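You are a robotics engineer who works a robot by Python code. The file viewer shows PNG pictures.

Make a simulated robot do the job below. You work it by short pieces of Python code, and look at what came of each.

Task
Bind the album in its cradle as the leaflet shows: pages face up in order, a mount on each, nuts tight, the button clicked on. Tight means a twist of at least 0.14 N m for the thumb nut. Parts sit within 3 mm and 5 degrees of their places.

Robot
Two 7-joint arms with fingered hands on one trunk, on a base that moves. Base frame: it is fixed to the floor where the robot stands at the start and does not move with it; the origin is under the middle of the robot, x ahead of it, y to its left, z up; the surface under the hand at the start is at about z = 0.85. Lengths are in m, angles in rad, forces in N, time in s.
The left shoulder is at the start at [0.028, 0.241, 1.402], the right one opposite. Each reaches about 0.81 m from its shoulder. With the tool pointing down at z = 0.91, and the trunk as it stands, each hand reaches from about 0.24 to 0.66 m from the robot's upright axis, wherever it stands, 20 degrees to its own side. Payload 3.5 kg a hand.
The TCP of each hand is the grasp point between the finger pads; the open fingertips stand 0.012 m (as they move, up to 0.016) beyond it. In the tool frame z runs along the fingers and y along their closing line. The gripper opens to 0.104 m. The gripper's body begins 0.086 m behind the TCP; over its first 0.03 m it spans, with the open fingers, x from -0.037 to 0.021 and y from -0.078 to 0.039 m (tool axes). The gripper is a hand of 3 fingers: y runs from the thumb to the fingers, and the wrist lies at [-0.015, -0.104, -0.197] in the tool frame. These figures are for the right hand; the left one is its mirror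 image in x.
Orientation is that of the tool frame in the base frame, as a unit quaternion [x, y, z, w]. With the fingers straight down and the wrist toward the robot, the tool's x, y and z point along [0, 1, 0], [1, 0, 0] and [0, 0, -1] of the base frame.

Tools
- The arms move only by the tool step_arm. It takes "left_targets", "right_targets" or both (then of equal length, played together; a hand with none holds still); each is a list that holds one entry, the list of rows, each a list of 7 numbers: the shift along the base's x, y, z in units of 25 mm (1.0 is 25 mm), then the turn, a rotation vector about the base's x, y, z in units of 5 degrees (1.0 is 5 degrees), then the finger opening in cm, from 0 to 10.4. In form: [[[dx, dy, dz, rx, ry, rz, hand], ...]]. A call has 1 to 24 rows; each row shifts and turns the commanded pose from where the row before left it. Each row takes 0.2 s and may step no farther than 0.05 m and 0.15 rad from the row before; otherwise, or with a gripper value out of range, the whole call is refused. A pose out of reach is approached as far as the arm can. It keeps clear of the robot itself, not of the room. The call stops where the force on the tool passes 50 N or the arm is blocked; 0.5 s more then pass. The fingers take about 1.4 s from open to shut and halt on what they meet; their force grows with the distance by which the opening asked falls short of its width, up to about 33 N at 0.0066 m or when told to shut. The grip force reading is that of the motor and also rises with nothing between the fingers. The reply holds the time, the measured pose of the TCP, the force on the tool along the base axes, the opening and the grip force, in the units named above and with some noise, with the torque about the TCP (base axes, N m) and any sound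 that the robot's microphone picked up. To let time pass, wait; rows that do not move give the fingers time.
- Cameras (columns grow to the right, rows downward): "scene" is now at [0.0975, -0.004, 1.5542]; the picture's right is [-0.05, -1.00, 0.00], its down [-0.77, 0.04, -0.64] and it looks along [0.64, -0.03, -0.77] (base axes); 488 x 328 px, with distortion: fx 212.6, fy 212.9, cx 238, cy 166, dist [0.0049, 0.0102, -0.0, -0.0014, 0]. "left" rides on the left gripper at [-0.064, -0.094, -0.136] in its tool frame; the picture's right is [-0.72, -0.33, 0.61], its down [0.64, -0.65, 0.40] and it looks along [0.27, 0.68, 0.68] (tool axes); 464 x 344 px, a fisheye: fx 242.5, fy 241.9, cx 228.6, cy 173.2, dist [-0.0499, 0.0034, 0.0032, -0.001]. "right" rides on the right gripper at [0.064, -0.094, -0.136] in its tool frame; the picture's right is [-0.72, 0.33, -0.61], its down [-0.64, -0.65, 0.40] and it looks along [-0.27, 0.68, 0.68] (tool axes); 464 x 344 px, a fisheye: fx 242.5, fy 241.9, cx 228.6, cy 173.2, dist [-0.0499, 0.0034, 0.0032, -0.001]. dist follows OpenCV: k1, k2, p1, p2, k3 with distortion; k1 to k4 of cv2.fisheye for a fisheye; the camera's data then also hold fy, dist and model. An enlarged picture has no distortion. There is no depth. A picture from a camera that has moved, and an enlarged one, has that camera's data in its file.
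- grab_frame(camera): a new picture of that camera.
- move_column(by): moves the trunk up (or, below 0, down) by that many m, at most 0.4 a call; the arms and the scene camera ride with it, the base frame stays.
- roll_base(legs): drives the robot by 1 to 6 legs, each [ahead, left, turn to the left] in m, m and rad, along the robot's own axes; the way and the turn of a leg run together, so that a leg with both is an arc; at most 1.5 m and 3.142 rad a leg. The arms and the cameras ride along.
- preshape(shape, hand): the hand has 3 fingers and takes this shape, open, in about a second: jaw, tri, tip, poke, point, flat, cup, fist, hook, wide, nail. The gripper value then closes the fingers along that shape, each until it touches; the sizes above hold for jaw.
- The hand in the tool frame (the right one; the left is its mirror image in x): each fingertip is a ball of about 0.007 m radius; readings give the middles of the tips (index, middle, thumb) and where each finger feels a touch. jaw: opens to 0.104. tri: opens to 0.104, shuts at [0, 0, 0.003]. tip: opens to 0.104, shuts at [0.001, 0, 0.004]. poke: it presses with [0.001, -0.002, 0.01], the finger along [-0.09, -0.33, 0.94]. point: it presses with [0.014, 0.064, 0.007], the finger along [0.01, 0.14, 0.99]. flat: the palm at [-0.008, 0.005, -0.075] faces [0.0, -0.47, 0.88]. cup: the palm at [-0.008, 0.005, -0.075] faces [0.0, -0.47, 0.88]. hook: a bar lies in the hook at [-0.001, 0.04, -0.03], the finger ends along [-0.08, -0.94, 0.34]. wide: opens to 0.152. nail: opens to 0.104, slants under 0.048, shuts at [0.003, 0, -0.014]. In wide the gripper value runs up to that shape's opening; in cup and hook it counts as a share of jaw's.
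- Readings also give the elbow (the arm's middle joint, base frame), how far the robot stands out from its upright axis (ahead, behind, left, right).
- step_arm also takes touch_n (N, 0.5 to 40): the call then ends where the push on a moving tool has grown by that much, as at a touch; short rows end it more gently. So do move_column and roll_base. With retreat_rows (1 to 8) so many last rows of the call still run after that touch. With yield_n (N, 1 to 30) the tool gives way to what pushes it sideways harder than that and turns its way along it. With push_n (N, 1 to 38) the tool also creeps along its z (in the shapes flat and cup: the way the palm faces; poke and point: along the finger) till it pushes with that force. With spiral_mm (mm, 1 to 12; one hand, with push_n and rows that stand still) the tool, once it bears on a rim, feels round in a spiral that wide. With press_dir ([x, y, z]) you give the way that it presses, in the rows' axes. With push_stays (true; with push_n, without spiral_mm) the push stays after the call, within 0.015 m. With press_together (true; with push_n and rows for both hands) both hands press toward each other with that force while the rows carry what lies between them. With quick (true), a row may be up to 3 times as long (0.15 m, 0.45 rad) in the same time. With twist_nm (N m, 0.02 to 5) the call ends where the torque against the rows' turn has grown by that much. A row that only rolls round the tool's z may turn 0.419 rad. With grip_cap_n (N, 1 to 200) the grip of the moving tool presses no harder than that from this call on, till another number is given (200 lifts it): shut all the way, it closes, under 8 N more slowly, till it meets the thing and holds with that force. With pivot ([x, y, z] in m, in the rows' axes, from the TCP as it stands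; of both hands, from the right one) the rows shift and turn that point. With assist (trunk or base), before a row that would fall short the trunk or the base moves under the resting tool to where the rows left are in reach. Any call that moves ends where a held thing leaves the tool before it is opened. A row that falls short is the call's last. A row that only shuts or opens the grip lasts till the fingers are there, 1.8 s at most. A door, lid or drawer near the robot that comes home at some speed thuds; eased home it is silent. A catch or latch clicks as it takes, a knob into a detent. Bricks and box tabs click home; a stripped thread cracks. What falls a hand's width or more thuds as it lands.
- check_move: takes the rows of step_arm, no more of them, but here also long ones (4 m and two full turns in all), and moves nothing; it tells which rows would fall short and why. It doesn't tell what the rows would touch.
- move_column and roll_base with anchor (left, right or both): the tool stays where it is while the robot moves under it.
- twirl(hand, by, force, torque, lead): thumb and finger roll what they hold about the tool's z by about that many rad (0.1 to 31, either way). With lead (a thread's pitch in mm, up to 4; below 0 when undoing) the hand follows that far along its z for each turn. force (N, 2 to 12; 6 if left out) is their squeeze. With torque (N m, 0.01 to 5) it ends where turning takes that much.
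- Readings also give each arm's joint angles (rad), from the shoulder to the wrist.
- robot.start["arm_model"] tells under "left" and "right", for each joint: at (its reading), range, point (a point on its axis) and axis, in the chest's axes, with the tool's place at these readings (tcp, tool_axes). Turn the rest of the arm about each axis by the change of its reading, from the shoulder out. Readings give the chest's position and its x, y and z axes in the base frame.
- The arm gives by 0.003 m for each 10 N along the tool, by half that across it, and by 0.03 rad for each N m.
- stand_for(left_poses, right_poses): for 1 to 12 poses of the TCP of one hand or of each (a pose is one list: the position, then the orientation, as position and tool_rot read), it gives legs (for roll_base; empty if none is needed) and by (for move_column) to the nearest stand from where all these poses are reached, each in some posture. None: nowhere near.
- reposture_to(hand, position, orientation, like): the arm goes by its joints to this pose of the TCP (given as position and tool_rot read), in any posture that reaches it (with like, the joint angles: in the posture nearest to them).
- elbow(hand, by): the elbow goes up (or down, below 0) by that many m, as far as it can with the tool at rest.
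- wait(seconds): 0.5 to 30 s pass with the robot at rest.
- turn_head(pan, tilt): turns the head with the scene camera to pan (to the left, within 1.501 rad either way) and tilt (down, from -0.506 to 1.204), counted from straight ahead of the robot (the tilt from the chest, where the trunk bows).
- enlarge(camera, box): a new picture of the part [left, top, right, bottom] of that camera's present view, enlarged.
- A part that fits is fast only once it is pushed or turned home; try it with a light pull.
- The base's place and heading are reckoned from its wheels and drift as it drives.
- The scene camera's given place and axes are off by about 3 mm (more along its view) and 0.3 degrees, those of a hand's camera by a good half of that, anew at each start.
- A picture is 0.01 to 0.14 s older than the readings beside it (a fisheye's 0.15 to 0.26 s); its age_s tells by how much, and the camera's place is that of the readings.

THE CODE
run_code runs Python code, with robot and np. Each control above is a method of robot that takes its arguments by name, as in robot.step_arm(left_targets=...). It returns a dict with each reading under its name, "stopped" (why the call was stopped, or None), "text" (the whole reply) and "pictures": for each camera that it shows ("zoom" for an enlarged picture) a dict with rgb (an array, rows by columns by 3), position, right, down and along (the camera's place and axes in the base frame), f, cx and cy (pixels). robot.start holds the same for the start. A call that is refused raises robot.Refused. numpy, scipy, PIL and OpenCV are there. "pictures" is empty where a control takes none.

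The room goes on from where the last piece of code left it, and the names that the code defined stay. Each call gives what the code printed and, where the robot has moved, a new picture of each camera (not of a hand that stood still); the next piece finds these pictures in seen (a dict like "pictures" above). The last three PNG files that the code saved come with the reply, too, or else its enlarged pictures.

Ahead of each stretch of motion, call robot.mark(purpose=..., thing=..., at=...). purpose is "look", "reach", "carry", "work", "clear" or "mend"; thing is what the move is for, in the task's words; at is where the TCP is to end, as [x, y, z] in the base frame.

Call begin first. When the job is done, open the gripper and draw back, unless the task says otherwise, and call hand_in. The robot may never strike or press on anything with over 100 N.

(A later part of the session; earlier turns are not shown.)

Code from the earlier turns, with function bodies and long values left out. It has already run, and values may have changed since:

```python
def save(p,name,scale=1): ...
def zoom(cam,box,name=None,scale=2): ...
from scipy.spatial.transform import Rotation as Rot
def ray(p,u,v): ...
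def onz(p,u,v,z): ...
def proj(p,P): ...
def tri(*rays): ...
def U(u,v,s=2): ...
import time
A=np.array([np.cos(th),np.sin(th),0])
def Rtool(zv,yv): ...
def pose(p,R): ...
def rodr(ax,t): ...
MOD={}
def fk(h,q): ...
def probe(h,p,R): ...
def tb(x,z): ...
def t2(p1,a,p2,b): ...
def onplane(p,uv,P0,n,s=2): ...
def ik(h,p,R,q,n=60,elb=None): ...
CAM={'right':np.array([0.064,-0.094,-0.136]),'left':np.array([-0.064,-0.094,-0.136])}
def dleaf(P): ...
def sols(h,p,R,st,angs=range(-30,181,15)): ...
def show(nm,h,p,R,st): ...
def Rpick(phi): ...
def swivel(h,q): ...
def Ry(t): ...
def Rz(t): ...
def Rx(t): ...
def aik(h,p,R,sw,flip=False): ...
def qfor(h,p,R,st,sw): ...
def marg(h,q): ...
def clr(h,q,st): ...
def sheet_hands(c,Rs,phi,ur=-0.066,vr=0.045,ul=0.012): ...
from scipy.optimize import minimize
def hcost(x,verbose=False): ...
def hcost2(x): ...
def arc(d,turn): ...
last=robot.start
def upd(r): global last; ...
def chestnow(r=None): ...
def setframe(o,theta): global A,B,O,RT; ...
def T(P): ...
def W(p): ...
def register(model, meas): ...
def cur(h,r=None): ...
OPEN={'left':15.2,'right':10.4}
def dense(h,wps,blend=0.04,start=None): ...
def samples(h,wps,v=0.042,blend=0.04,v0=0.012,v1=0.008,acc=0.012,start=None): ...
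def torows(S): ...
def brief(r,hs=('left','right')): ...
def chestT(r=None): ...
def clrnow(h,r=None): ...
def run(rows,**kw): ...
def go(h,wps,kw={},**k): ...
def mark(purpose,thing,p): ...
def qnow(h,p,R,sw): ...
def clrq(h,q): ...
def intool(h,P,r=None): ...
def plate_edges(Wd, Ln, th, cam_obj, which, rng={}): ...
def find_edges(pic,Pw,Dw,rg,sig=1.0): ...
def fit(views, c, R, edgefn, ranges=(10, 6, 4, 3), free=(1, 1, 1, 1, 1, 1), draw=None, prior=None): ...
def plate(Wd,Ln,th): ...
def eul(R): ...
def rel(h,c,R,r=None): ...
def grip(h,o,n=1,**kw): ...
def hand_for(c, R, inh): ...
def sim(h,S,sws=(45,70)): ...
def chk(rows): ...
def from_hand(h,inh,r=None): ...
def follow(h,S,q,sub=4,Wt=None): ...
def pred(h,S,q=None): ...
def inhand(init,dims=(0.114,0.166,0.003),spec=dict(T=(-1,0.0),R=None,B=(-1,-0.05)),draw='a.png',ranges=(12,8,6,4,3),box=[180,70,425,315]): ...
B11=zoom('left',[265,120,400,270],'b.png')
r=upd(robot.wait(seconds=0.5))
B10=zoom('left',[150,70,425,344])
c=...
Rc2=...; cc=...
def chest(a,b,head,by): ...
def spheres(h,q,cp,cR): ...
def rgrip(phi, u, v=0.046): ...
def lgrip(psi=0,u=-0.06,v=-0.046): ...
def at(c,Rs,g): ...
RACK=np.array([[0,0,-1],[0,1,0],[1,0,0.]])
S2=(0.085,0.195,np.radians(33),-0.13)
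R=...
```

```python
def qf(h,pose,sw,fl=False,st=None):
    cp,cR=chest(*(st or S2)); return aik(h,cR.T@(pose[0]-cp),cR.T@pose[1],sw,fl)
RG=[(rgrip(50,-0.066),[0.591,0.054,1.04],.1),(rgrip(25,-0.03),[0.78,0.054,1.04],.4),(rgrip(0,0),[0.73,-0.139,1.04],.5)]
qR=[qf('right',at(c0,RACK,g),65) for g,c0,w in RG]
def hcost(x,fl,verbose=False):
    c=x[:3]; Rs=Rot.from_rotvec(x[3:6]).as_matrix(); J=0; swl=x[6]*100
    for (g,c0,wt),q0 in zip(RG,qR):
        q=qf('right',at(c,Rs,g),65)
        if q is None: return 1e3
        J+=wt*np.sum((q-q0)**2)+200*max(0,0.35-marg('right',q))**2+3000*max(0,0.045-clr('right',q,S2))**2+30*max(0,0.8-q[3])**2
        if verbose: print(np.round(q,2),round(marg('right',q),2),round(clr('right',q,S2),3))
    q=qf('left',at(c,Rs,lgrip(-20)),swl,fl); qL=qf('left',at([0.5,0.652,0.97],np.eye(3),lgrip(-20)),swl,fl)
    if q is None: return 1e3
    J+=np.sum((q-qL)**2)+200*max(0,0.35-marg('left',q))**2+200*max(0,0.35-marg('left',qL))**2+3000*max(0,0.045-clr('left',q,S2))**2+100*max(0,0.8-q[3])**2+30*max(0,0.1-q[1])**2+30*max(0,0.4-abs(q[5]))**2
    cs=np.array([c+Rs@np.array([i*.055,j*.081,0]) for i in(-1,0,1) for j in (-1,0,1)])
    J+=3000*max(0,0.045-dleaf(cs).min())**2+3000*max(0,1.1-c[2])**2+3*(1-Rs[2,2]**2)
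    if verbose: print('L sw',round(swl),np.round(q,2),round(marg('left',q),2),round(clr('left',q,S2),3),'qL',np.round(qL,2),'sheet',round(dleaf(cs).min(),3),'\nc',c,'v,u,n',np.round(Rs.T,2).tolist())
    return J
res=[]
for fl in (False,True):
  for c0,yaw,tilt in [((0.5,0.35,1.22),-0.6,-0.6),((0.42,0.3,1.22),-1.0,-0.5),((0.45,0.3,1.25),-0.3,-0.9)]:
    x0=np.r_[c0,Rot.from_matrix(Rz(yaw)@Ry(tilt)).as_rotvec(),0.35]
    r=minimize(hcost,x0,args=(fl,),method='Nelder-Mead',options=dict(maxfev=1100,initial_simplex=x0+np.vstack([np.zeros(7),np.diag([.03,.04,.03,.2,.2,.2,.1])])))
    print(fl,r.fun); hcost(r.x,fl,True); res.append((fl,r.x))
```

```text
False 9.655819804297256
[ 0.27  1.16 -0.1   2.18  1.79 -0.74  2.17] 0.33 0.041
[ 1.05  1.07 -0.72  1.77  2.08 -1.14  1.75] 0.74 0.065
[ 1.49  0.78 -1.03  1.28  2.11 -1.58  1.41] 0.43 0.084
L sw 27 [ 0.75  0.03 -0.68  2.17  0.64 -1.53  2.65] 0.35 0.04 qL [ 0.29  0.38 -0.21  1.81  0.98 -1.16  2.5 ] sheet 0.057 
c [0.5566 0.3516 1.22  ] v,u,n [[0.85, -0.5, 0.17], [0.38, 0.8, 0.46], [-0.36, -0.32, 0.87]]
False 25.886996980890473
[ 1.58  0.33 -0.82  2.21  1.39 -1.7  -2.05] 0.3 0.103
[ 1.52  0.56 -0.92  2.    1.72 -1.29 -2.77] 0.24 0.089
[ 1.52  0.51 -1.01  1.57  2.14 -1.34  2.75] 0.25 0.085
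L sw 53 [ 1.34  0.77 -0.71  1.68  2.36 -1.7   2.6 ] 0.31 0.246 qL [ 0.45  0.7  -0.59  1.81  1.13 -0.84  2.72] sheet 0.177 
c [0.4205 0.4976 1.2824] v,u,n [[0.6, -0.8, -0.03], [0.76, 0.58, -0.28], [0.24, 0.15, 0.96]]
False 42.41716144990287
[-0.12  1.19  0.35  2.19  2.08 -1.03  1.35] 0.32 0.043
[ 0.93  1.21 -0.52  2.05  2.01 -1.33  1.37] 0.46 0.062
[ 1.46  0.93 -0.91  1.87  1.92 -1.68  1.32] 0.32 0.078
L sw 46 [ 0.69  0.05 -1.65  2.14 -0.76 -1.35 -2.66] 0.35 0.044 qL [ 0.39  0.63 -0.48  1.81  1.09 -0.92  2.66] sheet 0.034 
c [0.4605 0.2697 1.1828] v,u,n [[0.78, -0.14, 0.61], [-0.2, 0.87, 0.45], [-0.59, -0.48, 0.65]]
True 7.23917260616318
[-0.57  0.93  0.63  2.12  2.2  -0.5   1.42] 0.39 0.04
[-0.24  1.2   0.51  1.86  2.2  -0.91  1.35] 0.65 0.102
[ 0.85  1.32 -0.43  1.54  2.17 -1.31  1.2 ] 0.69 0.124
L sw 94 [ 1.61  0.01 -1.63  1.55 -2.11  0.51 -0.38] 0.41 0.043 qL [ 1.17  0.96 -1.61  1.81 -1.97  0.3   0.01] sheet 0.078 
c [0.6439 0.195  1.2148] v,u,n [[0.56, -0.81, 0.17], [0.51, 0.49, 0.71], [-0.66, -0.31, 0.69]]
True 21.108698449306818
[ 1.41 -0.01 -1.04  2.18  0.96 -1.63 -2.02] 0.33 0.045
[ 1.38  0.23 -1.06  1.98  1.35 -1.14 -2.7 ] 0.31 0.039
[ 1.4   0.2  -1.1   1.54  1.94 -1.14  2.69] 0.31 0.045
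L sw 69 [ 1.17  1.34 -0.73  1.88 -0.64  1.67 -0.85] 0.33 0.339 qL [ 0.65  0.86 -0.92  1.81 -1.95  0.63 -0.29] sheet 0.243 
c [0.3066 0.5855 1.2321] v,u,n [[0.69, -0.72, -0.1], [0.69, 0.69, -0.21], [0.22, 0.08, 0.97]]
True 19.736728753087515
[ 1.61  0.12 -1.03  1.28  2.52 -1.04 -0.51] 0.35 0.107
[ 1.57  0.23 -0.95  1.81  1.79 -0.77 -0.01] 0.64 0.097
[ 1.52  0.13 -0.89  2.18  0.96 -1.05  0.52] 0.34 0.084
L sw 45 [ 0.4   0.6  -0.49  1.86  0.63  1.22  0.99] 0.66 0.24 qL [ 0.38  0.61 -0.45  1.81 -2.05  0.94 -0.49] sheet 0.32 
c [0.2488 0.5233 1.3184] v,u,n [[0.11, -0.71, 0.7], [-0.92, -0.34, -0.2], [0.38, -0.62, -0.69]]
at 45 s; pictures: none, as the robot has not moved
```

```python
CH=None
def chestP(): return CH if CH is not None else chestT()
def follow(h,S,q,sub=3):
    cp,cR=chestP(); out=[]
    for a,b in zip(S[:-1],S[1:]):
        dv=(b[1]*a[1].inv()).as_rotvec()
        for k in range(1,sub+1):
            t=k/sub; q,e=ik(h,cR.T@(a[0]*(1-t)+b[0]*t-cp),cR.T@(Rot.from_rotvec(dv*t)*a[1]).as_matrix(),q,3)
        out.append(q)
    return np.array(out)
def clrq(h,q):
    S,rad,E=spheres(h,q,*chestP()); return (dleaf(S)-rad).min()
def sheetclr(S,g):
    m=9
    for p,R,_ in S:
        Rs=R.as_matrix()@g[1].T; c=p-Rs@g[0]
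        m=min(m,dleaf(np.array([c+Rs@np.array([i*.055,j*.081,0]) for i in(-1,0,1) for j in (-1,-.5,0,.5,1)])).min())
    return m
PA=dict(blue=0.5915,yellow=0.6325,red=0.674,teal=0.7153,orange=0.7567,purple=0.798,green=0.8395,cover=0.881)
JOB=[]
for i,nm in enumerate(['purple','blue','teal','green','yellow','orange','red']):
    JOB.append((nm,np.array([PA[nm],0.054,0.913]))); JOB.append(('m%d'%(i+1),np.array([0.595+0.0461*i,-0.139,0.913])))
JOB.append(('cover',np.array([0.881,0.054,0.914])))
GR=dict(purple=rgrip(22,-0.025),blue=rgrip(50,-0.064,0.042),teal=rgrip(25,-0.04),green=rgrip(22,-0.025),yellow=rgrip(42,-0.064,0.042),orange=rgrip(25,-0.03),red=rgrip(30,-0.06),cover=rgrip(22,-0.025))
for i in range(7): GR['m%d'%(i+1)]=rgrip(10,-0.015 if i<2 else 0,0.048)
def fetch_wps(c0,g,HC,HR):
    p1,R1=at(c0+[0,0,0.125],RACK,g)
    Rm=(Rot.from_rotvec(0.5*Rot.from_matrix(HR@RACK.T).as_rotvec())*Rot.from_matrix(RACK)).as_matrix()
    cm=np.array([0.5*(max(c0[0],0.68)+HC[0])+0.02,0.5*(c0[1]+HC[1])-0.02,HC[2]-0.015])
    return [(p1,R1),at(cm,Rm,g),at(HC,HR,g)]
def back_wps(g,c1,g1,HC,HR):
    p,R=at(HC,HR,g); ph,Rh=at(c1+[0,0,0.04],RACK,g1)
    return [(p+HR[:,0]*0.05,R),(ph+[0,0,0.11],Rh),(ph,Rh)]
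def cycles(st,HC,HR,sw0=65):
    global CH; CH=chest(*st); pose=at(JOB[0][1]+[0,0,0.04],RACK,GR['purple']); q=qf('right',pose,sw0,st=st)
    for k,(nm,c0) in enumerate(JOB):
        g=GR[nm]; pg=at(c0,RACK,g); S=samples('right',[pg],start=pose); Q1=follow('right',S,q)
        S2_=samples('right',fetch_wps(c0,g,HC,HR),start=pg,blend=0.05); Q2=follow('right',S2_,Q1[-1]); Q=np.vstack([Q1,Q2]); n3=0
        if k<14:
            w=back_wps(g,JOB[k+1][1],GR[JOB[k+1][0]],HC,HR); S3=samples('right',w,start=at(HC,HR,g),blend=0.05); Q3=follow('right',S3,Q2[-1]); Q=np.vstack([Q,Q3]); pose=w[-1]; q=Q3[-1]; n3=len(Q3)
        print('%7s sw pick %.0f ho %.0f | marg %.2f j%d clr %.0f sheet %.0f elbow>%.2f rows %d %d'%(nm,swivel('right',Q1[-1]),swivel('right',Q2[-1]),min(marg('right',x) for x in Q),1+np.argmin(np.minimum(Q-MOD['right']['lim'][:,0],MOD['right']['lim'][:,1]-Q).min(0)),1000*min(clrq('right',x) for x in Q),1000*sheetclr(S2_,g),Q[:,3].min(),len(Q2),n3))
    CH=None
HC=res[0][1][:3].copy(); HR=Rot.from_rotvec(res[0][1][3:6]).as_matrix()
t0=time.time(); cycles((0.085,0.195,np.radians(33),-0.09),HC,HR); print(time.time()-t0)
```

```text
purple sw pick 64 ho 34 | marg 0.11 j6 clr -23 sheet 47 elbow>1.39 rows 17 19
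     m1 sw pick 34 ho 113 | marg 0.00 j5 clr 24 sheet 41 elbow>1.35 rows 19 17
   blue sw pick 58 ho 102 | marg 0.00 j5 clr 22 sheet 43 elbow>1.89 rows 17 22
     m2 sw pick 73 ho 105 | marg 0.00 j1 clr 70 sheet 41 elbow>1.30 rows 19 17
   teal sw pick 113 ho 104 | marg 0.03 j1 clr 62 sheet 43 elbow>1.59 rows 17 19
     m3 sw pick 73 ho 106 | marg 0.00 j1 clr 97 sheet 42 elbow>1.20 rows 19 18
  green sw pick 128 ho 109 | marg 0.00 j1 clr 114 sheet 48 elbow>1.17 rows 17 19
     m4 sw pick 73 ho 109 | marg 0.01 j1 clr 29 sheet 43 elbow>1.28 rows 19 17
 yellow sw pick 70 ho 104 | marg 0.00 j5 clr 26 sheet 43 elbow>1.37 rows 17 21
     m5 sw pick 118 ho 108 | marg 0.00 j1 clr 104 sheet 45 elbow>1.23 rows 19 17
 orange sw pick 120 ho 108 | marg 0.00 j1 clr 98 sheet 45 elbow>1.08 rows 17 19
     m6 sw pick 132 ho 112 | marg 0.00 j1 clr 57 sheet 46 elbow>1.01 rows 20 17
    red sw pick 71 ho 107 | marg 0.00 j1 clr 47 sheet 43 elbow>0.71 rows 17 20
     m7 sw pick 120 ho 112 | marg 0.00 j1 clr 133 sheet 48 elbow>0.67 rows 20 18
  cover sw pick 128 ho 109 | marg 0.00 j1 clr 114 sheet 48 elbow>0.91 rows 18 0
7.1630918979644775
at 45 s; pictures: none, as the robot has not moved
```

```python
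def jpath(h,q0,q1,n=14): return np.array([q0+(q1-q0)*t for t in np.linspace(0,1,n)])
def poses_of(h,Q):
    cp,cR=chestP(); return [(cp+cR@f[0],Rot.from_matrix(cR@f[1]),0) for f in (fk(h,q) for q in Q)]
def sheetlow(S,g):
    m=9
    for p,R,_ in S:
        Rs=R.as_matrix()@g[1].T; c=p-Rs@g[0]; m=min(m,min((c+Rs@np.array([i*.055,j*.081,0]))[2] for i in(-1,1) for j in (-1,1)))
    return m
def qP(h,pose,sw,fl=False):
    cp,cR=chestP(); return aik(h,cR.T@(pose[0]-cp),cR.T@pose[1],sw,fl)
def cycles2(st,HC,HR,swp=68,swh=70,lift=0.14):
    global CH; CH=chest(*st)
    for k,(nm,c0) in enumerate(JOB):
        g=GR[nm]; hov=at(c0+[0,0,0.04],RACK,g); pg=at(c0,RACK,g); up=at(c0+[0,0,lift],RACK,g)
        sw=swp if nm not in('m1','m2','blue') else 55
        q=qP('right',hov,sw); Q1=follow('right',samples('right',[pg],start=hov),q); Q2=follow('right',samples('right',[up],start=pg),Q1[-1])
        qh=qP('right',at(HC,HR,g),swh); Q3=jpath('right',Q2[-1],qh); S3=poses_of('right',Q3); s=''
        if k<14:
            p,R=at(HC,HR,g); n1,c1=JOB[k+1]; Q4=follow('right',samples('right',[(p+HR[:,0]*0.04,R)],start=(p,R)),qh)
            Q5=jpath('right',Q4[-1],qP('right',at(c1+[0,0,0.07],RACK,GR[n1]),swp if n1 not in('m1','m2','blue') else 55)); S5=poses_of('right',Q5)
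            s='| back marg %.2f clr %.0f low %.3f amax %.3f'%(min(marg('right',x) for x in Q4),1000*min(clrq('right',x) for x in Q5),min(x[0][2] for x in S5),max(x[0][0] for x in S5))
        Q=np.vstack([Q1,Q2,Q3])
        print('%7s sw %.0f->%.0f marg %.2f clr pick %.0f swing %.0f sheet %.0f low %.3f amax %.3f elbow>%.2f dq %.2f'%(nm,swivel('right',Q1[-1]),swivel('right',Q2[-1]),min(marg('right',x) for x in Q),1000*min(clrq('right',x) for x in np.vstack([Q1,Q2])),1000*min(clrq('right',x) for x in Q3),1000*sheetclr(S3,g),sheetlow(S3,g),max(x[0][0] for x in S3),Q[:,3].min(),np.abs(Q3[-1]-Q3[0]).max()),s)
    gl=lgrip(-20)
    for swl in (15,27,40):
        ph=at(HC,HR,gl); ql=qP('left',ph,swl)
        S=samples('left',[at([0.49,0.53,1.19],Rz(-0.2),gl),at([0.5,0.652,1.0],np.eye(3),gl),at([0.5,0.652,0.90],np.eye(3),gl)],start=ph,blend=0.08); Q=follow('left',S,ql)
        print('left',swl,np.round(ql,2),'->',round(swivel('left',Q[-1])),np.round(Q[-1],2),'marg %.2f clr %.0f sheet %.0f'%(min(marg('left',x) for x in Q),1000*min(clrq('left',x) for x in Q),1000*sheetclr(S,gl)),len(Q))
    CH=None
cycles2((0.085,0.195,np.radians(33),-0.09),HC,HR)
```

```text
purple sw 67->67 marg 0.74 clr pick 65 swing 91 sheet 28 low 0.994 amax 0.798 elbow>1.39 dq 0.97 | back marg 0.70 clr 17 low 1.022 amax 0.627
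     m1 sw 55->52 marg 0.36 clr pick 64 swing 20 sheet 2 low 0.958 amax 0.619 elbow>1.48 dq 2.33 | back marg 0.57 clr -30 low 1.025 amax 0.626
   blue sw 54->55 marg 0.33 clr pick 22 swing 39 sheet 15 low 0.998 amax 0.600 elbow>1.89 dq 1.51 | back marg 0.41 clr 58 low 1.031 amax 0.664
     m2 sw 56->51 marg 0.50 clr pick 77 swing 33 sheet 2 low 0.960 amax 0.653 elbow>1.48 dq 2.23 | back marg 0.57 clr 46 low 1.023 amax 0.715
   teal sw 68->65 marg 0.58 clr pick 59 swing 77 sheet 13 low 0.993 amax 0.715 elbow>1.75 dq 1.38 | back marg 0.71 clr 62 low 1.024 amax 0.688
     m3 sw 70->61 marg 0.42 clr pick 97 swing 42 sheet 3 low 0.943 amax 0.687 elbow>1.43 dq 2.17 | back marg 0.56 clr 78 low 1.029 amax 0.839
  green sw 68->64 marg 0.74 clr pick 63 swing 94 sheet 32 low 0.998 amax 0.839 elbow>1.13 dq 0.98 | back marg 0.70 clr 69 low 1.025 amax 0.733
     m4 sw 70->61 marg 0.60 clr pick 136 swing 55 sheet 13 low 0.948 amax 0.733 elbow>1.43 dq 2.00 | back marg 0.56 clr -3 low 1.019 amax 0.636
 yellow sw 68->65 marg 0.36 clr pick 26 swing 51 sheet 15 low 0.998 amax 0.632 elbow>1.86 dq 1.33 | back marg 0.50 clr 76 low 1.031 amax 0.779
     m5 sw 68->63 marg 0.67 clr pick 135 swing 70 sheet 28 low 0.954 amax 0.779 elbow>1.29 dq 1.72 | back marg 0.56 clr 54 low 1.026 amax 0.757
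 orange sw 67->68 marg 0.75 clr pick 64 swing 85 sheet 20 low 0.993 amax 0.757 elbow>1.58 dq 1.13 | back marg 0.71 clr 93 low 1.031 amax 0.825
     m6 sw 66->69 marg 0.67 clr pick 118 swing 88 sheet 30 low 0.965 amax 0.825 elbow>0.99 dq 1.22 | back marg 0.56 clr 21 low 1.019 amax 0.674
    red sw 69->63 marg 0.46 clr pick 47 swing 68 sheet 9 low 0.997 amax 0.674 elbow>1.85 dq 1.46 | back marg 0.67 clr 91 low 1.031 amax 0.872
     m7 sw 64->63 marg 0.41 clr pick 81 swing 103 sheet 36 low 0.992 amax 0.872 elbow>0.45 dq 1.41 | back marg 0.56 clr 83 low 1.030 amax 0.881
  cover sw 67->64 marg 0.73 clr pick 49 swing 94 sheet 35 low 0.999 amax 0.881 elbow>0.76 dq 1.14 
left 15 [ 0.54 -0.05 -0.61  2.14  0.54 -1.51  2.44] -> 7 [ 0.22  0.1   0.02  1.46  0.9  -1.12  2.01] marg 0.21 clr 43 sheet 57 16
left 27 [ 0.65  0.09 -0.72  2.14  0.61 -1.41  2.6 ] -> 21 [ 0.23  0.26 -0.19  1.46  1.03 -0.97  2.13] marg 0.16 clr 43 sheet 57 16
left 40 [ 0.79  0.22 -0.87  2.14  0.67 -1.28  2.77] -> 40 [ 0.3   0.45 -0.45  1.46  1.18 -0.78  2.26] marg 0.02 clr 43 sheet 57 16
at 45 s; pictures: none, as the robot has not moved
```

```python
S2=(0.085,0.195,np.radians(33),-0.11)
RG=[(rgrip(48,-0.064),[0.6,0.054,1.06],.15),(rgrip(25,-0.03),[0.78,0.054,1.06],.35),(rgrip(10,0),[0.73,-0.139,1.06],.5)]
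qR=[qf('right',at(c0,RACK,g),65) for g,c0,w in RG]
def hcost(x,fl,verbose=False):
    c=x[:3]; Rs=Rot.from_rotvec(x[3:6]).as_matrix(); J=0; swl=x[6]*100; psi=x[7]*100; swc=x[8]*100
    for (g,c0,wt),q0 in zip(RG,qR):
        q=qf('right',at(c,Rs,g),65)
        if q is None: return 1e3
        J+=1.5*wt*np.sum((q-q0)**2)+200*max(0,0.35-marg('right',q))**2+3000*max(0,0.05-clr('right',q,S2))**2+30*max(0,0.8-q[3])**2
        if verbose: print(np.round(q,2),round(marg('right',q),2),round(clr('right',q,S2),3))
    q=qf('left',at(c,Rs,lgrip(psi)),swl,fl); qL=qf('left',at([0.5,0.652,0.97],np.eye(3),lgrip(psi)),swc,fl)
    if q is None or qL is None: return 1e3
    J+=np.sum((q-qL)**2)+200*max(0,0.4-marg('left',q))**2+200*max(0,0.45-marg('left',qL))**2+3000*max(0,0.05-clr('left',q,S2))**2+100*max(0,0.8-q[3])**2+30*max(0,0.05-q[1])**2+30*max(0,0.5-abs(q[5]))**2+30*max(0,0.5-abs(qL[5]))**2+0.05*max(0,abs(psi)-30)**2+0.01*max(0,swl-70)**2
    cs=np.array([c+Rs@np.array([i*.055,j*.081,0]) for i in(-1,0,1) for j in (-1,0,1)])
    J+=3000*max(0,0.06-dleaf(cs).min())**2+3000*max(0,1.1-c[2])**2+2*(1-Rs[2,2]**2)
    if verbose: print('L psi %.0f sw %.0f/%.0f'%(psi,swl,swc),np.round(q,2),round(marg('left',q),2),round(clr('left',q,S2),3),'qL',np.round(qL,2),'sheet',round(dleaf(cs).min(),3),'\nc',c,'v,u,n',np.round(Rs.T,2).tolist())
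    return J
res=[]
for fl,psi in ((False,0.25),(True,-0.2),(False,-0.25)):
  for c0,Rs in [((0.55,0.15,1.23),Rz(-1.0)@Rx(0.6)),((0.5,0.25,1.23),Rz(-0.6)@Rx(0.5)@Ry(-0.4))]:
    x0=np.r_[c0,Rot.from_matrix(Rs).as_rotvec(),0.5,psi,0.5]
    r=minimize(hcost,x0,args=(fl,),method='Nelder-Mead',options=dict(maxfev=1500,adaptive=True,initial_simplex=x0+np.vstack([np.zeros(9),np.diag([.03,.04,.03,.2,.2,.2,.1,.08,.1])])))
    print(fl,r.fun); hcost(r.x,fl,True); res.append((fl,r.x))
```

```text
False 6.452215564662577
[-0.63  0.94  0.74  2.18  2.52 -0.5   0.92] 0.34 0.053
[-0.54  1.19  0.87  2.04  2.3  -0.79  1.13] 0.47 0.141
[-0.23  1.39  0.71  1.91  2.23 -1.01  1.18] 0.61 0.178
L psi 9 sw 72/78 [ 1.18 -0.   -1.54  1.79 -0.44 -0.82 -2.61] 0.4 0.047 qL [ 0.84  0.81 -1.36  1.96  0.12 -0.82 -2.04] sheet 0.103 
c [0.5941 0.1886 1.2963] v,u,n [[0.51, -0.81, 0.29], [0.23, 0.46, 0.86], [-0.83, -0.37, 0.42]]
False 6.456058061389662
[-0.63  0.94  0.74  2.18  2.52 -0.5   0.91] 0.34 0.055
[-0.54  1.2   0.88  2.04  2.29 -0.79  1.13] 0.47 0.142
[-0.23  1.4   0.71  1.91  2.22 -1.    1.18] 0.6 0.179
L psi 8 sw 72/78 [ 1.18  0.   -1.54  1.8  -0.45 -0.81 -2.61] 0.4 0.047 qL [ 0.83  0.81 -1.35  1.96  0.13 -0.8  -2.06] sheet 0.103 
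c [0.5924 0.1901 1.2975] v,u,n [[0.51, -0.8, 0.31], [0.22, 0.47, 0.86], [-0.83, -0.37, 0.41]]
True 5.972231594021291
[-0.67  0.88  0.76  2.17  2.29 -0.5   1.13] 0.34 0.049
[-0.55  1.15  0.85  2.02  2.15 -0.83  1.26] 0.49 0.131
[-0.22  1.35  0.64  1.88  2.11 -1.05  1.27] 0.64 0.164
L psi -21 sw 70/78 [ 1.27  0.   -1.38  1.61 -2.43  0.58 -0.6 ] 0.41 0.049 qL [ 0.77  0.89 -1.14  1.74 -1.87  0.49 -0.32] sheet 0.082 
c [0.6181 0.1761 1.2519] v,u,n [[0.47, -0.83, 0.31], [0.36, 0.5, 0.79], [-0.81, -0.26, 0.53]]
True 5.972228727312635
[-0.67  0.88  0.76  2.17  2.29 -0.5   1.13] 0.34 0.049
[-0.55  1.15  0.85  2.02  2.15 -0.83  1.26] 0.49 0.131
[-0.22  1.35  0.64  1.88  2.11 -1.05  1.27] 0.64 0.164
L psi -21 sw 70/78 [ 1.27  0.   -1.38  1.61 -2.43  0.58 -0.6 ] 0.41 0.049 qL [ 0.77  0.89 -1.14  1.74 -1.87  0.49 -0.32] sheet 0.082 
c [0.6181 0.1761 1.2519] v,u,n [[0.47, -0.83, 0.31], [0.36, 0.5, 0.79], [-0.81, -0.26, 0.53]]
False 5.98295846398236
[-0.66  0.89  0.73  2.17  2.26 -0.47  1.11] 0.35 0.049
[-0.54  1.15  0.84  2.04  2.09 -0.8   1.27] 0.47 0.128
[-0.2   1.35  0.63  1.9   2.05 -1.03  1.29] 0.61 0.163
L psi -26 sw 70/80 [ 1.28  0.   -1.37  1.54  0.89 -0.53  2.3 ] 0.4 0.049 qL [ 0.83  0.89 -1.19  1.68  1.53 -0.5   2.55] sheet 0.085 
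c [0.6219 0.1809 1.2481] v,u,n [[0.44, -0.83, 0.35], [0.33, 0.51, 0.79], [-0.83, -0.23, 0.5]]
False 5.982958496180822
[-0.66  0.89  0.73  2.17  2.26 -0.47  1.11] 0.35 0.049
[-0.54  1.15  0.84  2.04  2.09 -0.8   1.27] 0.47 0.128
[-0.2   1.35  0.63  1.9   2.05 -1.03  1.29] 0.61 0.163
L psi -26 sw 70/80 [ 1.28  0.   -1.37  1.54  0.89 -0.53  2.3 ] 0.4 0.049 qL [ 0.83  0.89 -1.19  1.68  1.53 -0.5   2.55] sheet 0.085 
c [0.6219 0.1809 1.2481] v,u,n [[0.44, -0.83, 0.35], [0.33, 0.51, 0.79], [-0.83, -0.23, 0.5]]
at 45 s; pictures: none, as the robot has not moved
```

```python
def RH(v,u):
    v=np.array(v,float); v/=np.linalg.norm(v); u=np.array(u,float); u-=v*(u@v); u/=np.linalg.norm(u); return np.stack([v,u,np.cross(v,u)],1)
def mid(Ra,Rb,t): return (Rot.from_rotvec(t*Rot.from_matrix(Rb@Ra.T).as_rotvec())*Rot.from_matrix(Ra)).as_matrix()
def fetch_wps(c0,g,HC,HR):
    up=c0+[0,0,0.135]; cm=np.array([0.5*(max(c0[0],0.62)+HC[0])+0.01,0.6*c0[1]+0.4*HC[1],HC[2]-0.055])
    return [at(up,RACK,g),at(cm,mid(RACK,HR,0.45),g),at(HC,HR,g)]
def cyc3(st,HC,HR,swh):
    global CH; CH=chest(*st)
    for nm,c0 in JOB:
        g=GR[nm]; S=samples('right',fetch_wps(c0,g,HC,HR),start=at(c0,RACK,g),blend=0.04)
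        qh=qP('right',at(HC,HR,g),swh); Q=follow('right',S[::-1],qh)
        print('%7s sw %.0f..%.0f pick %.0f marg %.2f j%d clr %.0f sheet %.0f elbow>%.2f rows %d'%(nm,min(swivel('right',x) for x in Q),max(swivel('right',x) for x in Q),swivel('right',Q[-1]),min(marg('right',x) for x in Q),1+np.argmin(np.minimum(Q-MOD['right']['lim'][:,0],MOD['right']['lim'][:,1]-Q).min(0)),1000*min(clrq('right',x) for x in Q),1000*sheetclr(S,g),Q[:,3].min(),len(Q)))
    CH=None
def carry_wps(gl,HC,HR,zend=0.96):
    return [at([0.53,0.42,1.235],mid(HR,np.eye(3),0.55),gl),at([0.5,0.63,1.12],np.eye(3),gl),at([0.5,0.652,zend],np.eye(3),gl)]
def cycL(st,HC,HR,psi,fl,sws=(40,55,70)):
    global CH; CH=chest(*st); gl=lgrip(psi)
    for swl in sws:
        ph=at(HC,HR,gl); ql=qP('left',ph,swl,fl); S=samples('left',carry_wps(gl,HC,HR,0.90),start=ph,blend=0.08); Q=follow('left',S,ql)
        print('left',psi,fl,swl,np.round(ql,2),'->',round(swivel('left',Q[-1])),np.round(Q[-1],2),'marg %.2f j6>%.2f clr %.0f sheet %.0f'%(min(marg('left',x) for x in Q),np.abs(Q[:,5]).min(),1000*min(clrq('left',x) for x in Q),1000*sheetclr(S,gl)),len(Q))
    CH=None
HC=np.array([0.60,0.19,1.27]); HR=RH([0.48,-0.83,0.28],[0.36,0.48,0.80])
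cyc3(S2,HC,HR,60)
for psi,fl in ((10,False),(20,False),(-20,True),(-10,True),(-25,False)): cycL(S2,HC,HR,psi,fl)
```

```text
purple sw 60..125 pick 125 marg 0.01 j1 clr 116 sheet 83 elbow>1.44 rows 17
     m1 sw 35..59 pick 39 marg 0.18 j6 clr 64 sheet 76 elbow>1.82 rows 17
   blue sw 58..64 pick 63 marg 0.24 j4 clr 22 sheet 77 elbow>1.95 rows 17
     m2 sw 39..59 pick 44 marg 0.24 j6 clr 76 sheet 78 elbow>1.78 rows 17
   teal sw 60..96 pick 96 marg 0.41 j4 clr 61 sheet 83 elbow>1.80 rows 17
     m3 sw 42..59 pick 47 marg 0.29 j6 clr 97 sheet 81 elbow>1.70 rows 17
  green sw 60..127 pick 127 marg 0.00 j1 clr 135 sheet 83 elbow>1.20 rows 17
     m4 sw 47..59 pick 53 marg 0.38 j6 clr 126 sheet 83 elbow>1.57 rows 17
 yellow sw 58..70 pick 70 marg 0.28 j4 clr 26 sheet 78 elbow>1.92 rows 17
     m5 sw 56..65 pick 65 marg 0.47 j6 clr 134 sheet 83 elbow>1.34 rows 17
 orange sw 60..117 pick 117 marg 0.15 j1 clr 97 sheet 83 elbow>1.63 rows 17
     m6 sw 59..127 pick 127 marg 0.00 j1 clr 160 sheet 83 elbow>1.05 rows 17
    red sw 58..80 pick 80 marg 0.37 j4 clr 47 sheet 81 elbow>1.90 rows 17
     m7 sw 60..131 pick 129 marg 0.00 j1 clr 158 sheet 83 elbow>0.72 rows 18
  cover sw 60..130 pick 130 marg 0.00 j1 clr 135 sheet 83 elbow>0.95 rows 17
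left 10 False 40 [ 0.76 -0.06 -1.18  1.79 -0.14 -0.61  3.03] -> 3 [ 0.04  0.04 -0.18  1.76  0.26 -0.83  2.86] marg 0.00 j6>0.65 clr 20 sheet 63 19
left 10 False 55 [ 0.95  0.   -1.35  1.79 -0.26 -0.66 -2.9 ] -> 48 [ 0.32  0.55 -0.81  1.76  0.09 -0.71 -2.54] marg 0.11 j6>0.69 clr 20 sheet 63 19
left 10 False 70 [ 1.14  0.03 -1.53  1.79 -0.35 -0.72 -2.58] -> 66 [ 0.56  0.68 -1.15  1.76 -0.02 -0.7  -2.15] marg 0.13 j6>0.70 clr 20 sheet 63 19
left 20 False 40 [ 0.73 -0.09 -1.26  1.74 -0.53 -0.62 -2.83] -> 26 [ 0.16  0.3  -0.58  1.76 -0.11 -0.83 -2.62] marg 0.15 j6>0.66 clr 13 sheet 63 19
left 20 False 55 [ 0.92 -0.04 -1.42  1.74 -0.59 -0.73 -2.55] -> 44 [ 0.33  0.48 -0.85  1.76 -0.14 -0.86 -2.28] marg 0.15 j6>0.77 clr 13 sheet 63 19
left 20 False 70 [ 1.11 -0.03 -1.59  1.74 -0.6  -0.85 -2.31] -> 60 [ 0.54  0.59 -1.15  1.76 -0.15 -0.9  -1.99] marg 0.15 j6>0.88 clr 13 sheet 63 19
left -20 True 40 [ 0.93 -0.08 -0.98  1.74 -2.45  0.95 -0.99] -> 31 [ 0.26  0.38 -0.31  1.54 -2.07  0.91 -0.87] marg 0.26 j6>0.91 clr 42 sheet 63 19
left -20 True 55 [ 1.1   0.01 -1.16  1.74 -2.42  0.81 -0.79] -> 53 [ 0.39  0.61 -0.67  1.54 -1.91  0.66 -0.71] marg 0.26 j6>0.66 clr 42 sheet 63 19
left -20 True 70 [ 1.29  0.07 -1.34  1.74 -2.43  0.68 -0.56] -> 74 [ 0.63  0.77 -1.08  1.54 -1.78  0.41 -0.57] marg 0.26 j6>0.41 clr 42 sheet 63 19
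left -10 True 40 [ 0.86 -0.06 -1.04  1.79 -2.65  0.8  -0.77] -> 30 [ 0.19  0.37 -0.35  1.65 -2.3   0.8  -0.57] marg 0.15 j6>0.80 clr 35 sheet 63 19
left -10 True 55 [ 1.04  0.03 -1.21  1.79 -2.69  0.71 -0.5 ] -> 53 [ 0.35  0.62 -0.71  1.65 -2.29  0.57 -0.25] marg 0.13 j6>0.57 clr 35 sheet 63 19
left -10 True 70 [ 1.23  0.08 -1.4   1.79 -2.79  0.62 -0.18] -> 73 [ 0.6   0.77 -1.11  1.65 -2.42  0.38  0.15] marg 0.07 j6>0.38 clr 35 sheet 63 19
left -25 False 40 [ 0.97 -0.1  -0.96  1.71  0.76 -1.02  2.06] -> 31 [ 0.3   0.38 -0.29  1.48  1.16 -0.99  2.14] marg 0.26 j6>0.99 clr 45 sheet 63 19
left -25 False 55 [ 1.14 -0.01 -1.13  1.71  0.82 -0.88  2.24] -> 52 [ 0.42  0.6  -0.64  1.48  1.36 -0.74  2.25] marg 0.11 j6>0.74 clr 45 sheet 63 19
left -25 False 70 [ 1.32  0.06 -1.31  1.71  0.86 -0.72  2.43] -> 69 [ 0.59  0.73 -0.97  1.48  1.54 -0.54  2.29] marg 0.00 j6>0.54 clr 45 sheet 63 19
at 45 s; pictures: none, as the robot has not moved
```

```python
for swh in (35,45):
    print(swh); cyc3(S2,HC,HR,swh)
def carry_wps(gl,HC,HR,zend=0.96):
    return [at([0.60,0.40,1.25],mid(HR,np.eye(3),0.4),gl),at([0.54,0.62,1.13],mid(HR,np.eye(3),0.85),gl),at([0.5,0.652,1.0],np.eye(3),gl),at([0.5,0.652,zend],np.eye(3),gl)]
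for psi,fl in ((10,False),(0,False),(-20,True),(-15,True)): cycL(S2,HC,HR,psi,fl,(45,60,70))
```

```text
35
 purple sw 35..71 pick 71 marg 0.45 j4 clr 70 sheet 83 elbow>1.44 rows 17
     m1 sw 23..35 pick 27 marg 0.01 j6 clr 64 sheet 76 elbow>1.82 rows 17
   blue sw 35..44 pick 43 marg 0.24 j4 clr 22 sheet 77 elbow>1.95 rows 17
     m2 sw 27..35 pick 31 marg 0.07 j6 clr 76 sheet 78 elbow>1.78 rows 17
   teal sw 35..58 pick 58 marg 0.41 j4 clr 54 sheet 83 elbow>1.80 rows 17
     m3 sw 31..36 pick 34 marg 0.15 j6 clr 92 sheet 81 elbow>1.70 rows 17
  green sw 35..65 pick 65 marg 0.46 j4 clr 60 sheet 83 elbow>1.19 rows 17
     m4 sw 35..39 pick 39 marg 0.23 j6 clr 92 sheet 83 elbow>1.57 rows 17
 yellow sw 35..46 pick 46 marg 0.28 j4 clr 26 sheet 78 elbow>1.92 rows 17
     m5 sw 35..45 pick 45 marg 0.33 j6 clr 92 sheet 83 elbow>1.34 rows 17
 orange sw 35..65 pick 64 marg 0.42 j4 clr 63 sheet 83 elbow>1.63 rows 17
     m6 sw 35..61 pick 59 marg 0.38 j6 clr 93 sheet 83 elbow>1.05 rows 17
    red sw 35..52 pick 52 marg 0.37 j4 clr 48 sheet 81 elbow>1.90 rows 17
     m7 sw 35..55 pick 53 marg 0.36 j6 clr 71 sheet 83 elbow>0.59 rows 18
  cover sw 35..55 pick 55 marg 0.46 j4 clr 30 sheet 83 elbow>0.85 rows 17
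45
 purple sw 45..129 pick 129 marg 0.07 j1 clr 108 sheet 83 elbow>1.44 rows 17
     m1 sw 27..45 pick 31 marg 0.07 j6 clr 64 sheet 76 elbow>1.82 rows 17
   blue sw 45..51 pick 50 marg 0.24 j4 clr 22 sheet 77 elbow>1.95 rows 17
     m2 sw 31..45 pick 35 marg 0.13 j6 clr 76 sheet 78 elbow>1.78 rows 17
   teal sw 45..70 pick 70 marg 0.41 j4 clr 61 sheet 83 elbow>1.80 rows 17
     m3 sw 35..45 pick 38 marg 0.20 j6 clr 97 sheet 81 elbow>1.70 rows 17
  green sw 45..129 pick 128 marg 0.00 j1 clr 108 sheet 83 elbow>1.20 rows 17
     m4 sw 40..45 pick 43 marg 0.29 j6 clr 116 sheet 83 elbow>1.57 rows 17
 yellow sw 45..55 pick 55 marg 0.28 j4 clr 26 sheet 78 elbow>1.92 rows 17
     m5 sw 45..51 pick 51 marg 0.40 j6 clr 118 sheet 83 elbow>1.34 rows 17
 orange sw 45..82 pick 81 marg 0.42 j4 clr 77 sheet 83 elbow>1.63 rows 17
     m6 sw 45..73 pick 70 marg 0.50 j6 clr 122 sheet 83 elbow>1.05 rows 17
    red sw 45..61 pick 61 marg 0.37 j4 clr 48 sheet 81 elbow>1.90 rows 17
     m7 sw 45..58 pick 56 marg 0.39 j6 clr 74 sheet 83 elbow>0.59 rows 18
  cover sw 45..130 pick 130 marg 0.00 j1 clr 108 sheet 83 elbow>0.95 rows 17
left 10 False 45 [ 0.82 -0.03 -1.24  1.79 -0.18 -0.62 -3.13] -> 48 [ 0.33  0.55 -0.81  1.76  0.09 -0.71 -2.53] marg 0.00 j6>0.66 clr 18 sheet 58 18
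left 10 False 60 [ 1.01  0.01 -1.41  1.79 -0.3  -0.68 -2.79] -> 60 [ 0.48  0.64 -1.03  1.76  0.02 -0.7  -2.28] marg 0.22 j6>0.70 clr 18 sheet 58 18
left 10 False 70 [ 1.14  0.03 -1.53  1.79 -0.35 -0.72 -2.58] -> 71 [ 0.63  0.7  -1.26  1.76 -0.05 -0.7  -2.05] marg 0.34 j6>0.70 clr 18 sheet 58 18
left 0 False 45 [ 0.86 -0.02 -1.17  1.8   0.19 -0.67  2.77] -> 25 [ 0.13  0.3  -0.35  1.72  0.54 -0.77  2.85] marg 0.00 j6>0.69 clr 24 sheet 58 18
left 0 False 60 [ 1.05  0.04 -1.34  1.8   0.06 -0.64  3.11] -> 25 [ 0.13  0.3  -0.35  1.72  0.54 -0.77  2.85] marg 0.00 j6>0.67 clr 24 sheet 58 18
left 0 False 70 [ 1.18  0.06 -1.46  1.8  -0.02 -0.64 -2.93] -> 72 [ 0.61  0.75 -1.18  1.72  0.21 -0.5  -2.39] marg 0.08 j6>0.50 clr 24 sheet 58 18
left -20 True 45 [ 0.99 -0.05 -1.04  1.74 -2.44  0.9  -0.93] -> 43 [ 0.32  0.52 -0.5   1.54 -1.98  0.78 -0.78] marg 0.37 j6>0.78 clr 38 sheet 58 18
left -20 True 60 [ 1.16  0.03 -1.22  1.74 -2.42  0.77 -0.71] -> 65 [ 0.52  0.71 -0.9   1.54 -1.83  0.52 -0.63] marg 0.44 j6>0.52 clr 38 sheet 58 18
left -20 True 70 [ 1.29  0.07 -1.34  1.74 -2.43  0.68 -0.56] -> 78 [ 0.7   0.79 -1.19  1.54 -1.75  0.36 -0.54] marg 0.43 j6>0.36 clr 38 sheet 58 18
left -15 True 45 [ 0.95 -0.04 -1.07  1.77 -2.54  0.83 -0.81] -> 44 [ 0.3   0.53 -0.53  1.6  -2.11  0.71 -0.59] marg 0.32 j6>0.71 clr 34 sheet 58 18
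left -15 True 60 [ 1.13  0.04 -1.24  1.77 -2.56  0.72 -0.57] -> 67 [ 0.52  0.73 -0.94  1.6  -2.07  0.45 -0.33] marg 0.31 j6>0.45 clr 34 sheet 58 18
left -15 True 70 [ 1.26  0.08 -1.37  1.77 -2.6   0.64 -0.38] -> 79 [ 0.7   0.8  -1.23  1.6  -2.12  0.31 -0.12] marg 0.26 j6>0.31 clr 34 sheet 58 18
at 45 s; pictures: none, as the robot has not moved
```

```python
S2=(0.088,0.188,np.radians(34),-0.092)
CH=chest(*S2)
qRh=qP('right',at(JOB[0][1]+[0,0,0.12],RACK,GR['purple']),65); print(qRh)
CH=None
x,y,hd=last['robot x, y, heading']; b0=T([x,y,0]); h0=hd-np.arctan2(A[1],A[0]); print(b0,np.degrees(h0))
Qr=jpath('right',np.array(last['right_joint angles']),qRh); print([np.round(s[0],2).tolist() for s in poses_of('right',Qr[::3])],min(clrq('right',q) for q in Qr))
d=Rz(-h0)@(np.array([S2[0],S2[1],0])-b0); leg=arc(d[:2],S2[2]-h0); print(leg)
pl,Rl=cur('left'); Sup=samples('left',[(pl+[0,0,0.10],Rl)]); Ql=pred('left',Sup)
for t in np.linspace(0.01,1,9):
    tt=leg[2]*t; V=np.array([[np.sin(tt),-(1-np.cos(tt))],[1-np.cos(tt),np.sin(tt)]])/tt; dd=b0+Rz(h0)@np.r_[V@np.array(leg[:2])*t,0]
    st=(dd[0],dd[1],h0+tt,-0.092); cp,cR=chest(*st)
    print(dd[:2],cp+cR@fk('left',Ql[-1])[0],round(clr('left',Ql[-1],st),3),cp+cR@fk('right',qRh)[0],round(clr('right',qRh,st),3))
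```

```text
[ 0.2472  1.2054  0.0083  1.5966  1.0907 -1.0476  0.7653]
[0.0923 0.3227 0.    ] -38.23123856929003
[[0.3, -0.21, 1.01], [0.26, -0.25, 1.01], [0.23, -0.3, 1.01], [0.2, -0.34, 1.03], [0.17, -0.39, 1.06]] 0.19601370314906782
[np.float64(0.000741249517161524), np.float64(-0.14408540384446678), np.float64(1.2606729358276292)]
left rows 6 sw [129, 130, 131, 132, 134, 134] 134 marg 0.04 clr 187 end [ 0.97  2.52 -1.9   2.48  0.27 -0.39  1.6 ] err 0.0000
[0.0914 0.3215] [0.4974 0.6585 1.0268] 0.209 [ 0.1658 -0.4022  1.079 ] 0.438
[0.0818 0.3065] [0.4305 0.7025 1.0268] 0.26 [ 0.2677 -0.3969  1.079 ] 0.38
[0.0746 0.2902] [0.3575 0.7356 1.0268] 0.309 [ 0.3675 -0.3757  1.079 ] 0.318
[0.07  0.273] [0.2803 0.7569 1.0268] 0.354 [ 0.4629 -0.3393  1.079 ] 0.258
[0.0682 0.2553] [0.2007 0.766  1.0268] 0.389 [ 0.5514 -0.2886  1.079 ] 0.205
[0.0691 0.2375] [0.1207 0.7626 1.0268] 0.418 [ 0.631  -0.2247  1.079 ] 0.168
[0.0728 0.2201] [0.0422 0.7468 1.0268] 0.444 [ 0.6997 -0.1492  1.079 ] 0.157
[0.0791 0.2035] [-0.0329  0.719   1.0268] 0.468 [ 0.7558 -0.0639  1.079 ] 0.145
[0.088 0.188] [-0.1028  0.6799  1.0268] 0.49 [0.798 0.029 1.079] 0.117
at 45 s; pictures: none, as the robot has not moved
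```

```python
def repo(h,q,check=True):
    cp,cR=chestnow(); p,R,_,_=fk(h,q)
    r=upd(robot.reposture_to(hand=h,position=[float(x) for x in cp+cR@p],orientation=[float(x) for x in Rot.from_matrix(cR@R).as_quat()],like=[float(x) for x in q]))
    brief(r,[h]); print('   q',r[h+'_joint angles'],'asked',np.round(q,2)); return r
mark('clear','back cover',pl+[0,0,0.08])
r=go('left',[(pl+[0,0,0.08],Rl,10.0)],v=0.03)
mark('reach','purple page',at(JOB[0][1],RACK,GR['purple'])[0])
r=repo('right',qRh)
r=upd(robot.roll_base(legs=[[float(x) for x in leg]])); brief(r)
x,y,hd=r['robot x, y, heading']; print(T([x,y,0]),np.degrees(hd-np.arctan2(A[1],A[0])))
```

```text
t=46.8 stopped: None []
  left p [0.4988 0.6523 1.0095] F [-0.5  0.4  0.2] M [ 0.01  0.01 -0.02] open 0.097 grip 0.1 sw 132 marg 0.06 clr 199
t=48.5 stopped: None []
  right p [ 0.1579 -0.404   1.0811] F [-0.7 -0.5  0.1] M [0.01 0.01 0.03] open 0.1036 grip 0.0 sw 63 marg 0.93 clr 446
   q [0.255, 1.185, 0.021, 1.588, 1.08, -1.065, 0.75] asked [ 0.25  1.21  0.01  1.6   1.09 -1.05  0.77]
t=52.1 stopped: None []
  left p [-0.107   0.6783  1.0082] F [0.  0.2 0.2] M [-0.01 -0.    0.  ] open 0.0956 grip 0.1 sw 132 marg 0.06 clr 495
  right p [0.7972 0.0315 1.0792] F [-0.9  0.6 -0.7] M [-0.01 -0.02 -0.01] open 0.1036 grip 0.0 sw 63 marg 0.93 clr 111
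[0.0835 0.1865 0.    ] 34.24792251475911
at 52 s; pictures: scene, right, left
```

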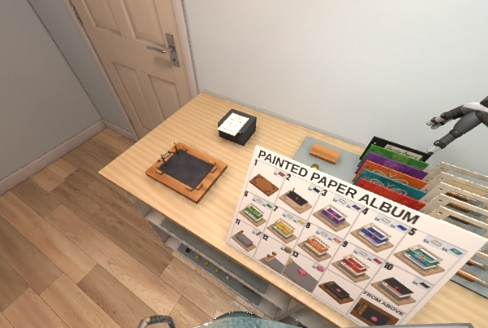

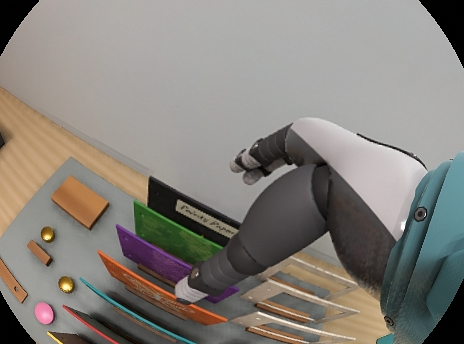

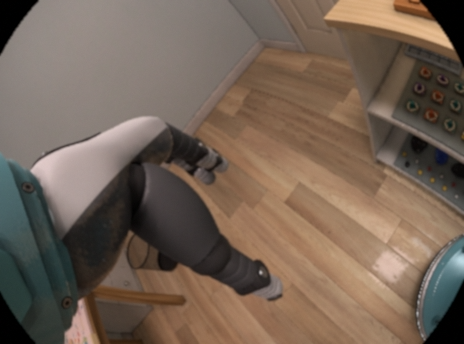

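```python
r=upd(robot.preshape(shape='jaw',hand='left')); OPEN['left']=10.4
K1=zoom('right',[60,165,250,344],'a.png')
K2=zoom('scene',[345,125,445,215],'b.png')
K3=zoom('scene',[142,135,232,210],'c.png')
```

```text
at 53 s; pictures: scene, left, a.png, b.png, c.png
```

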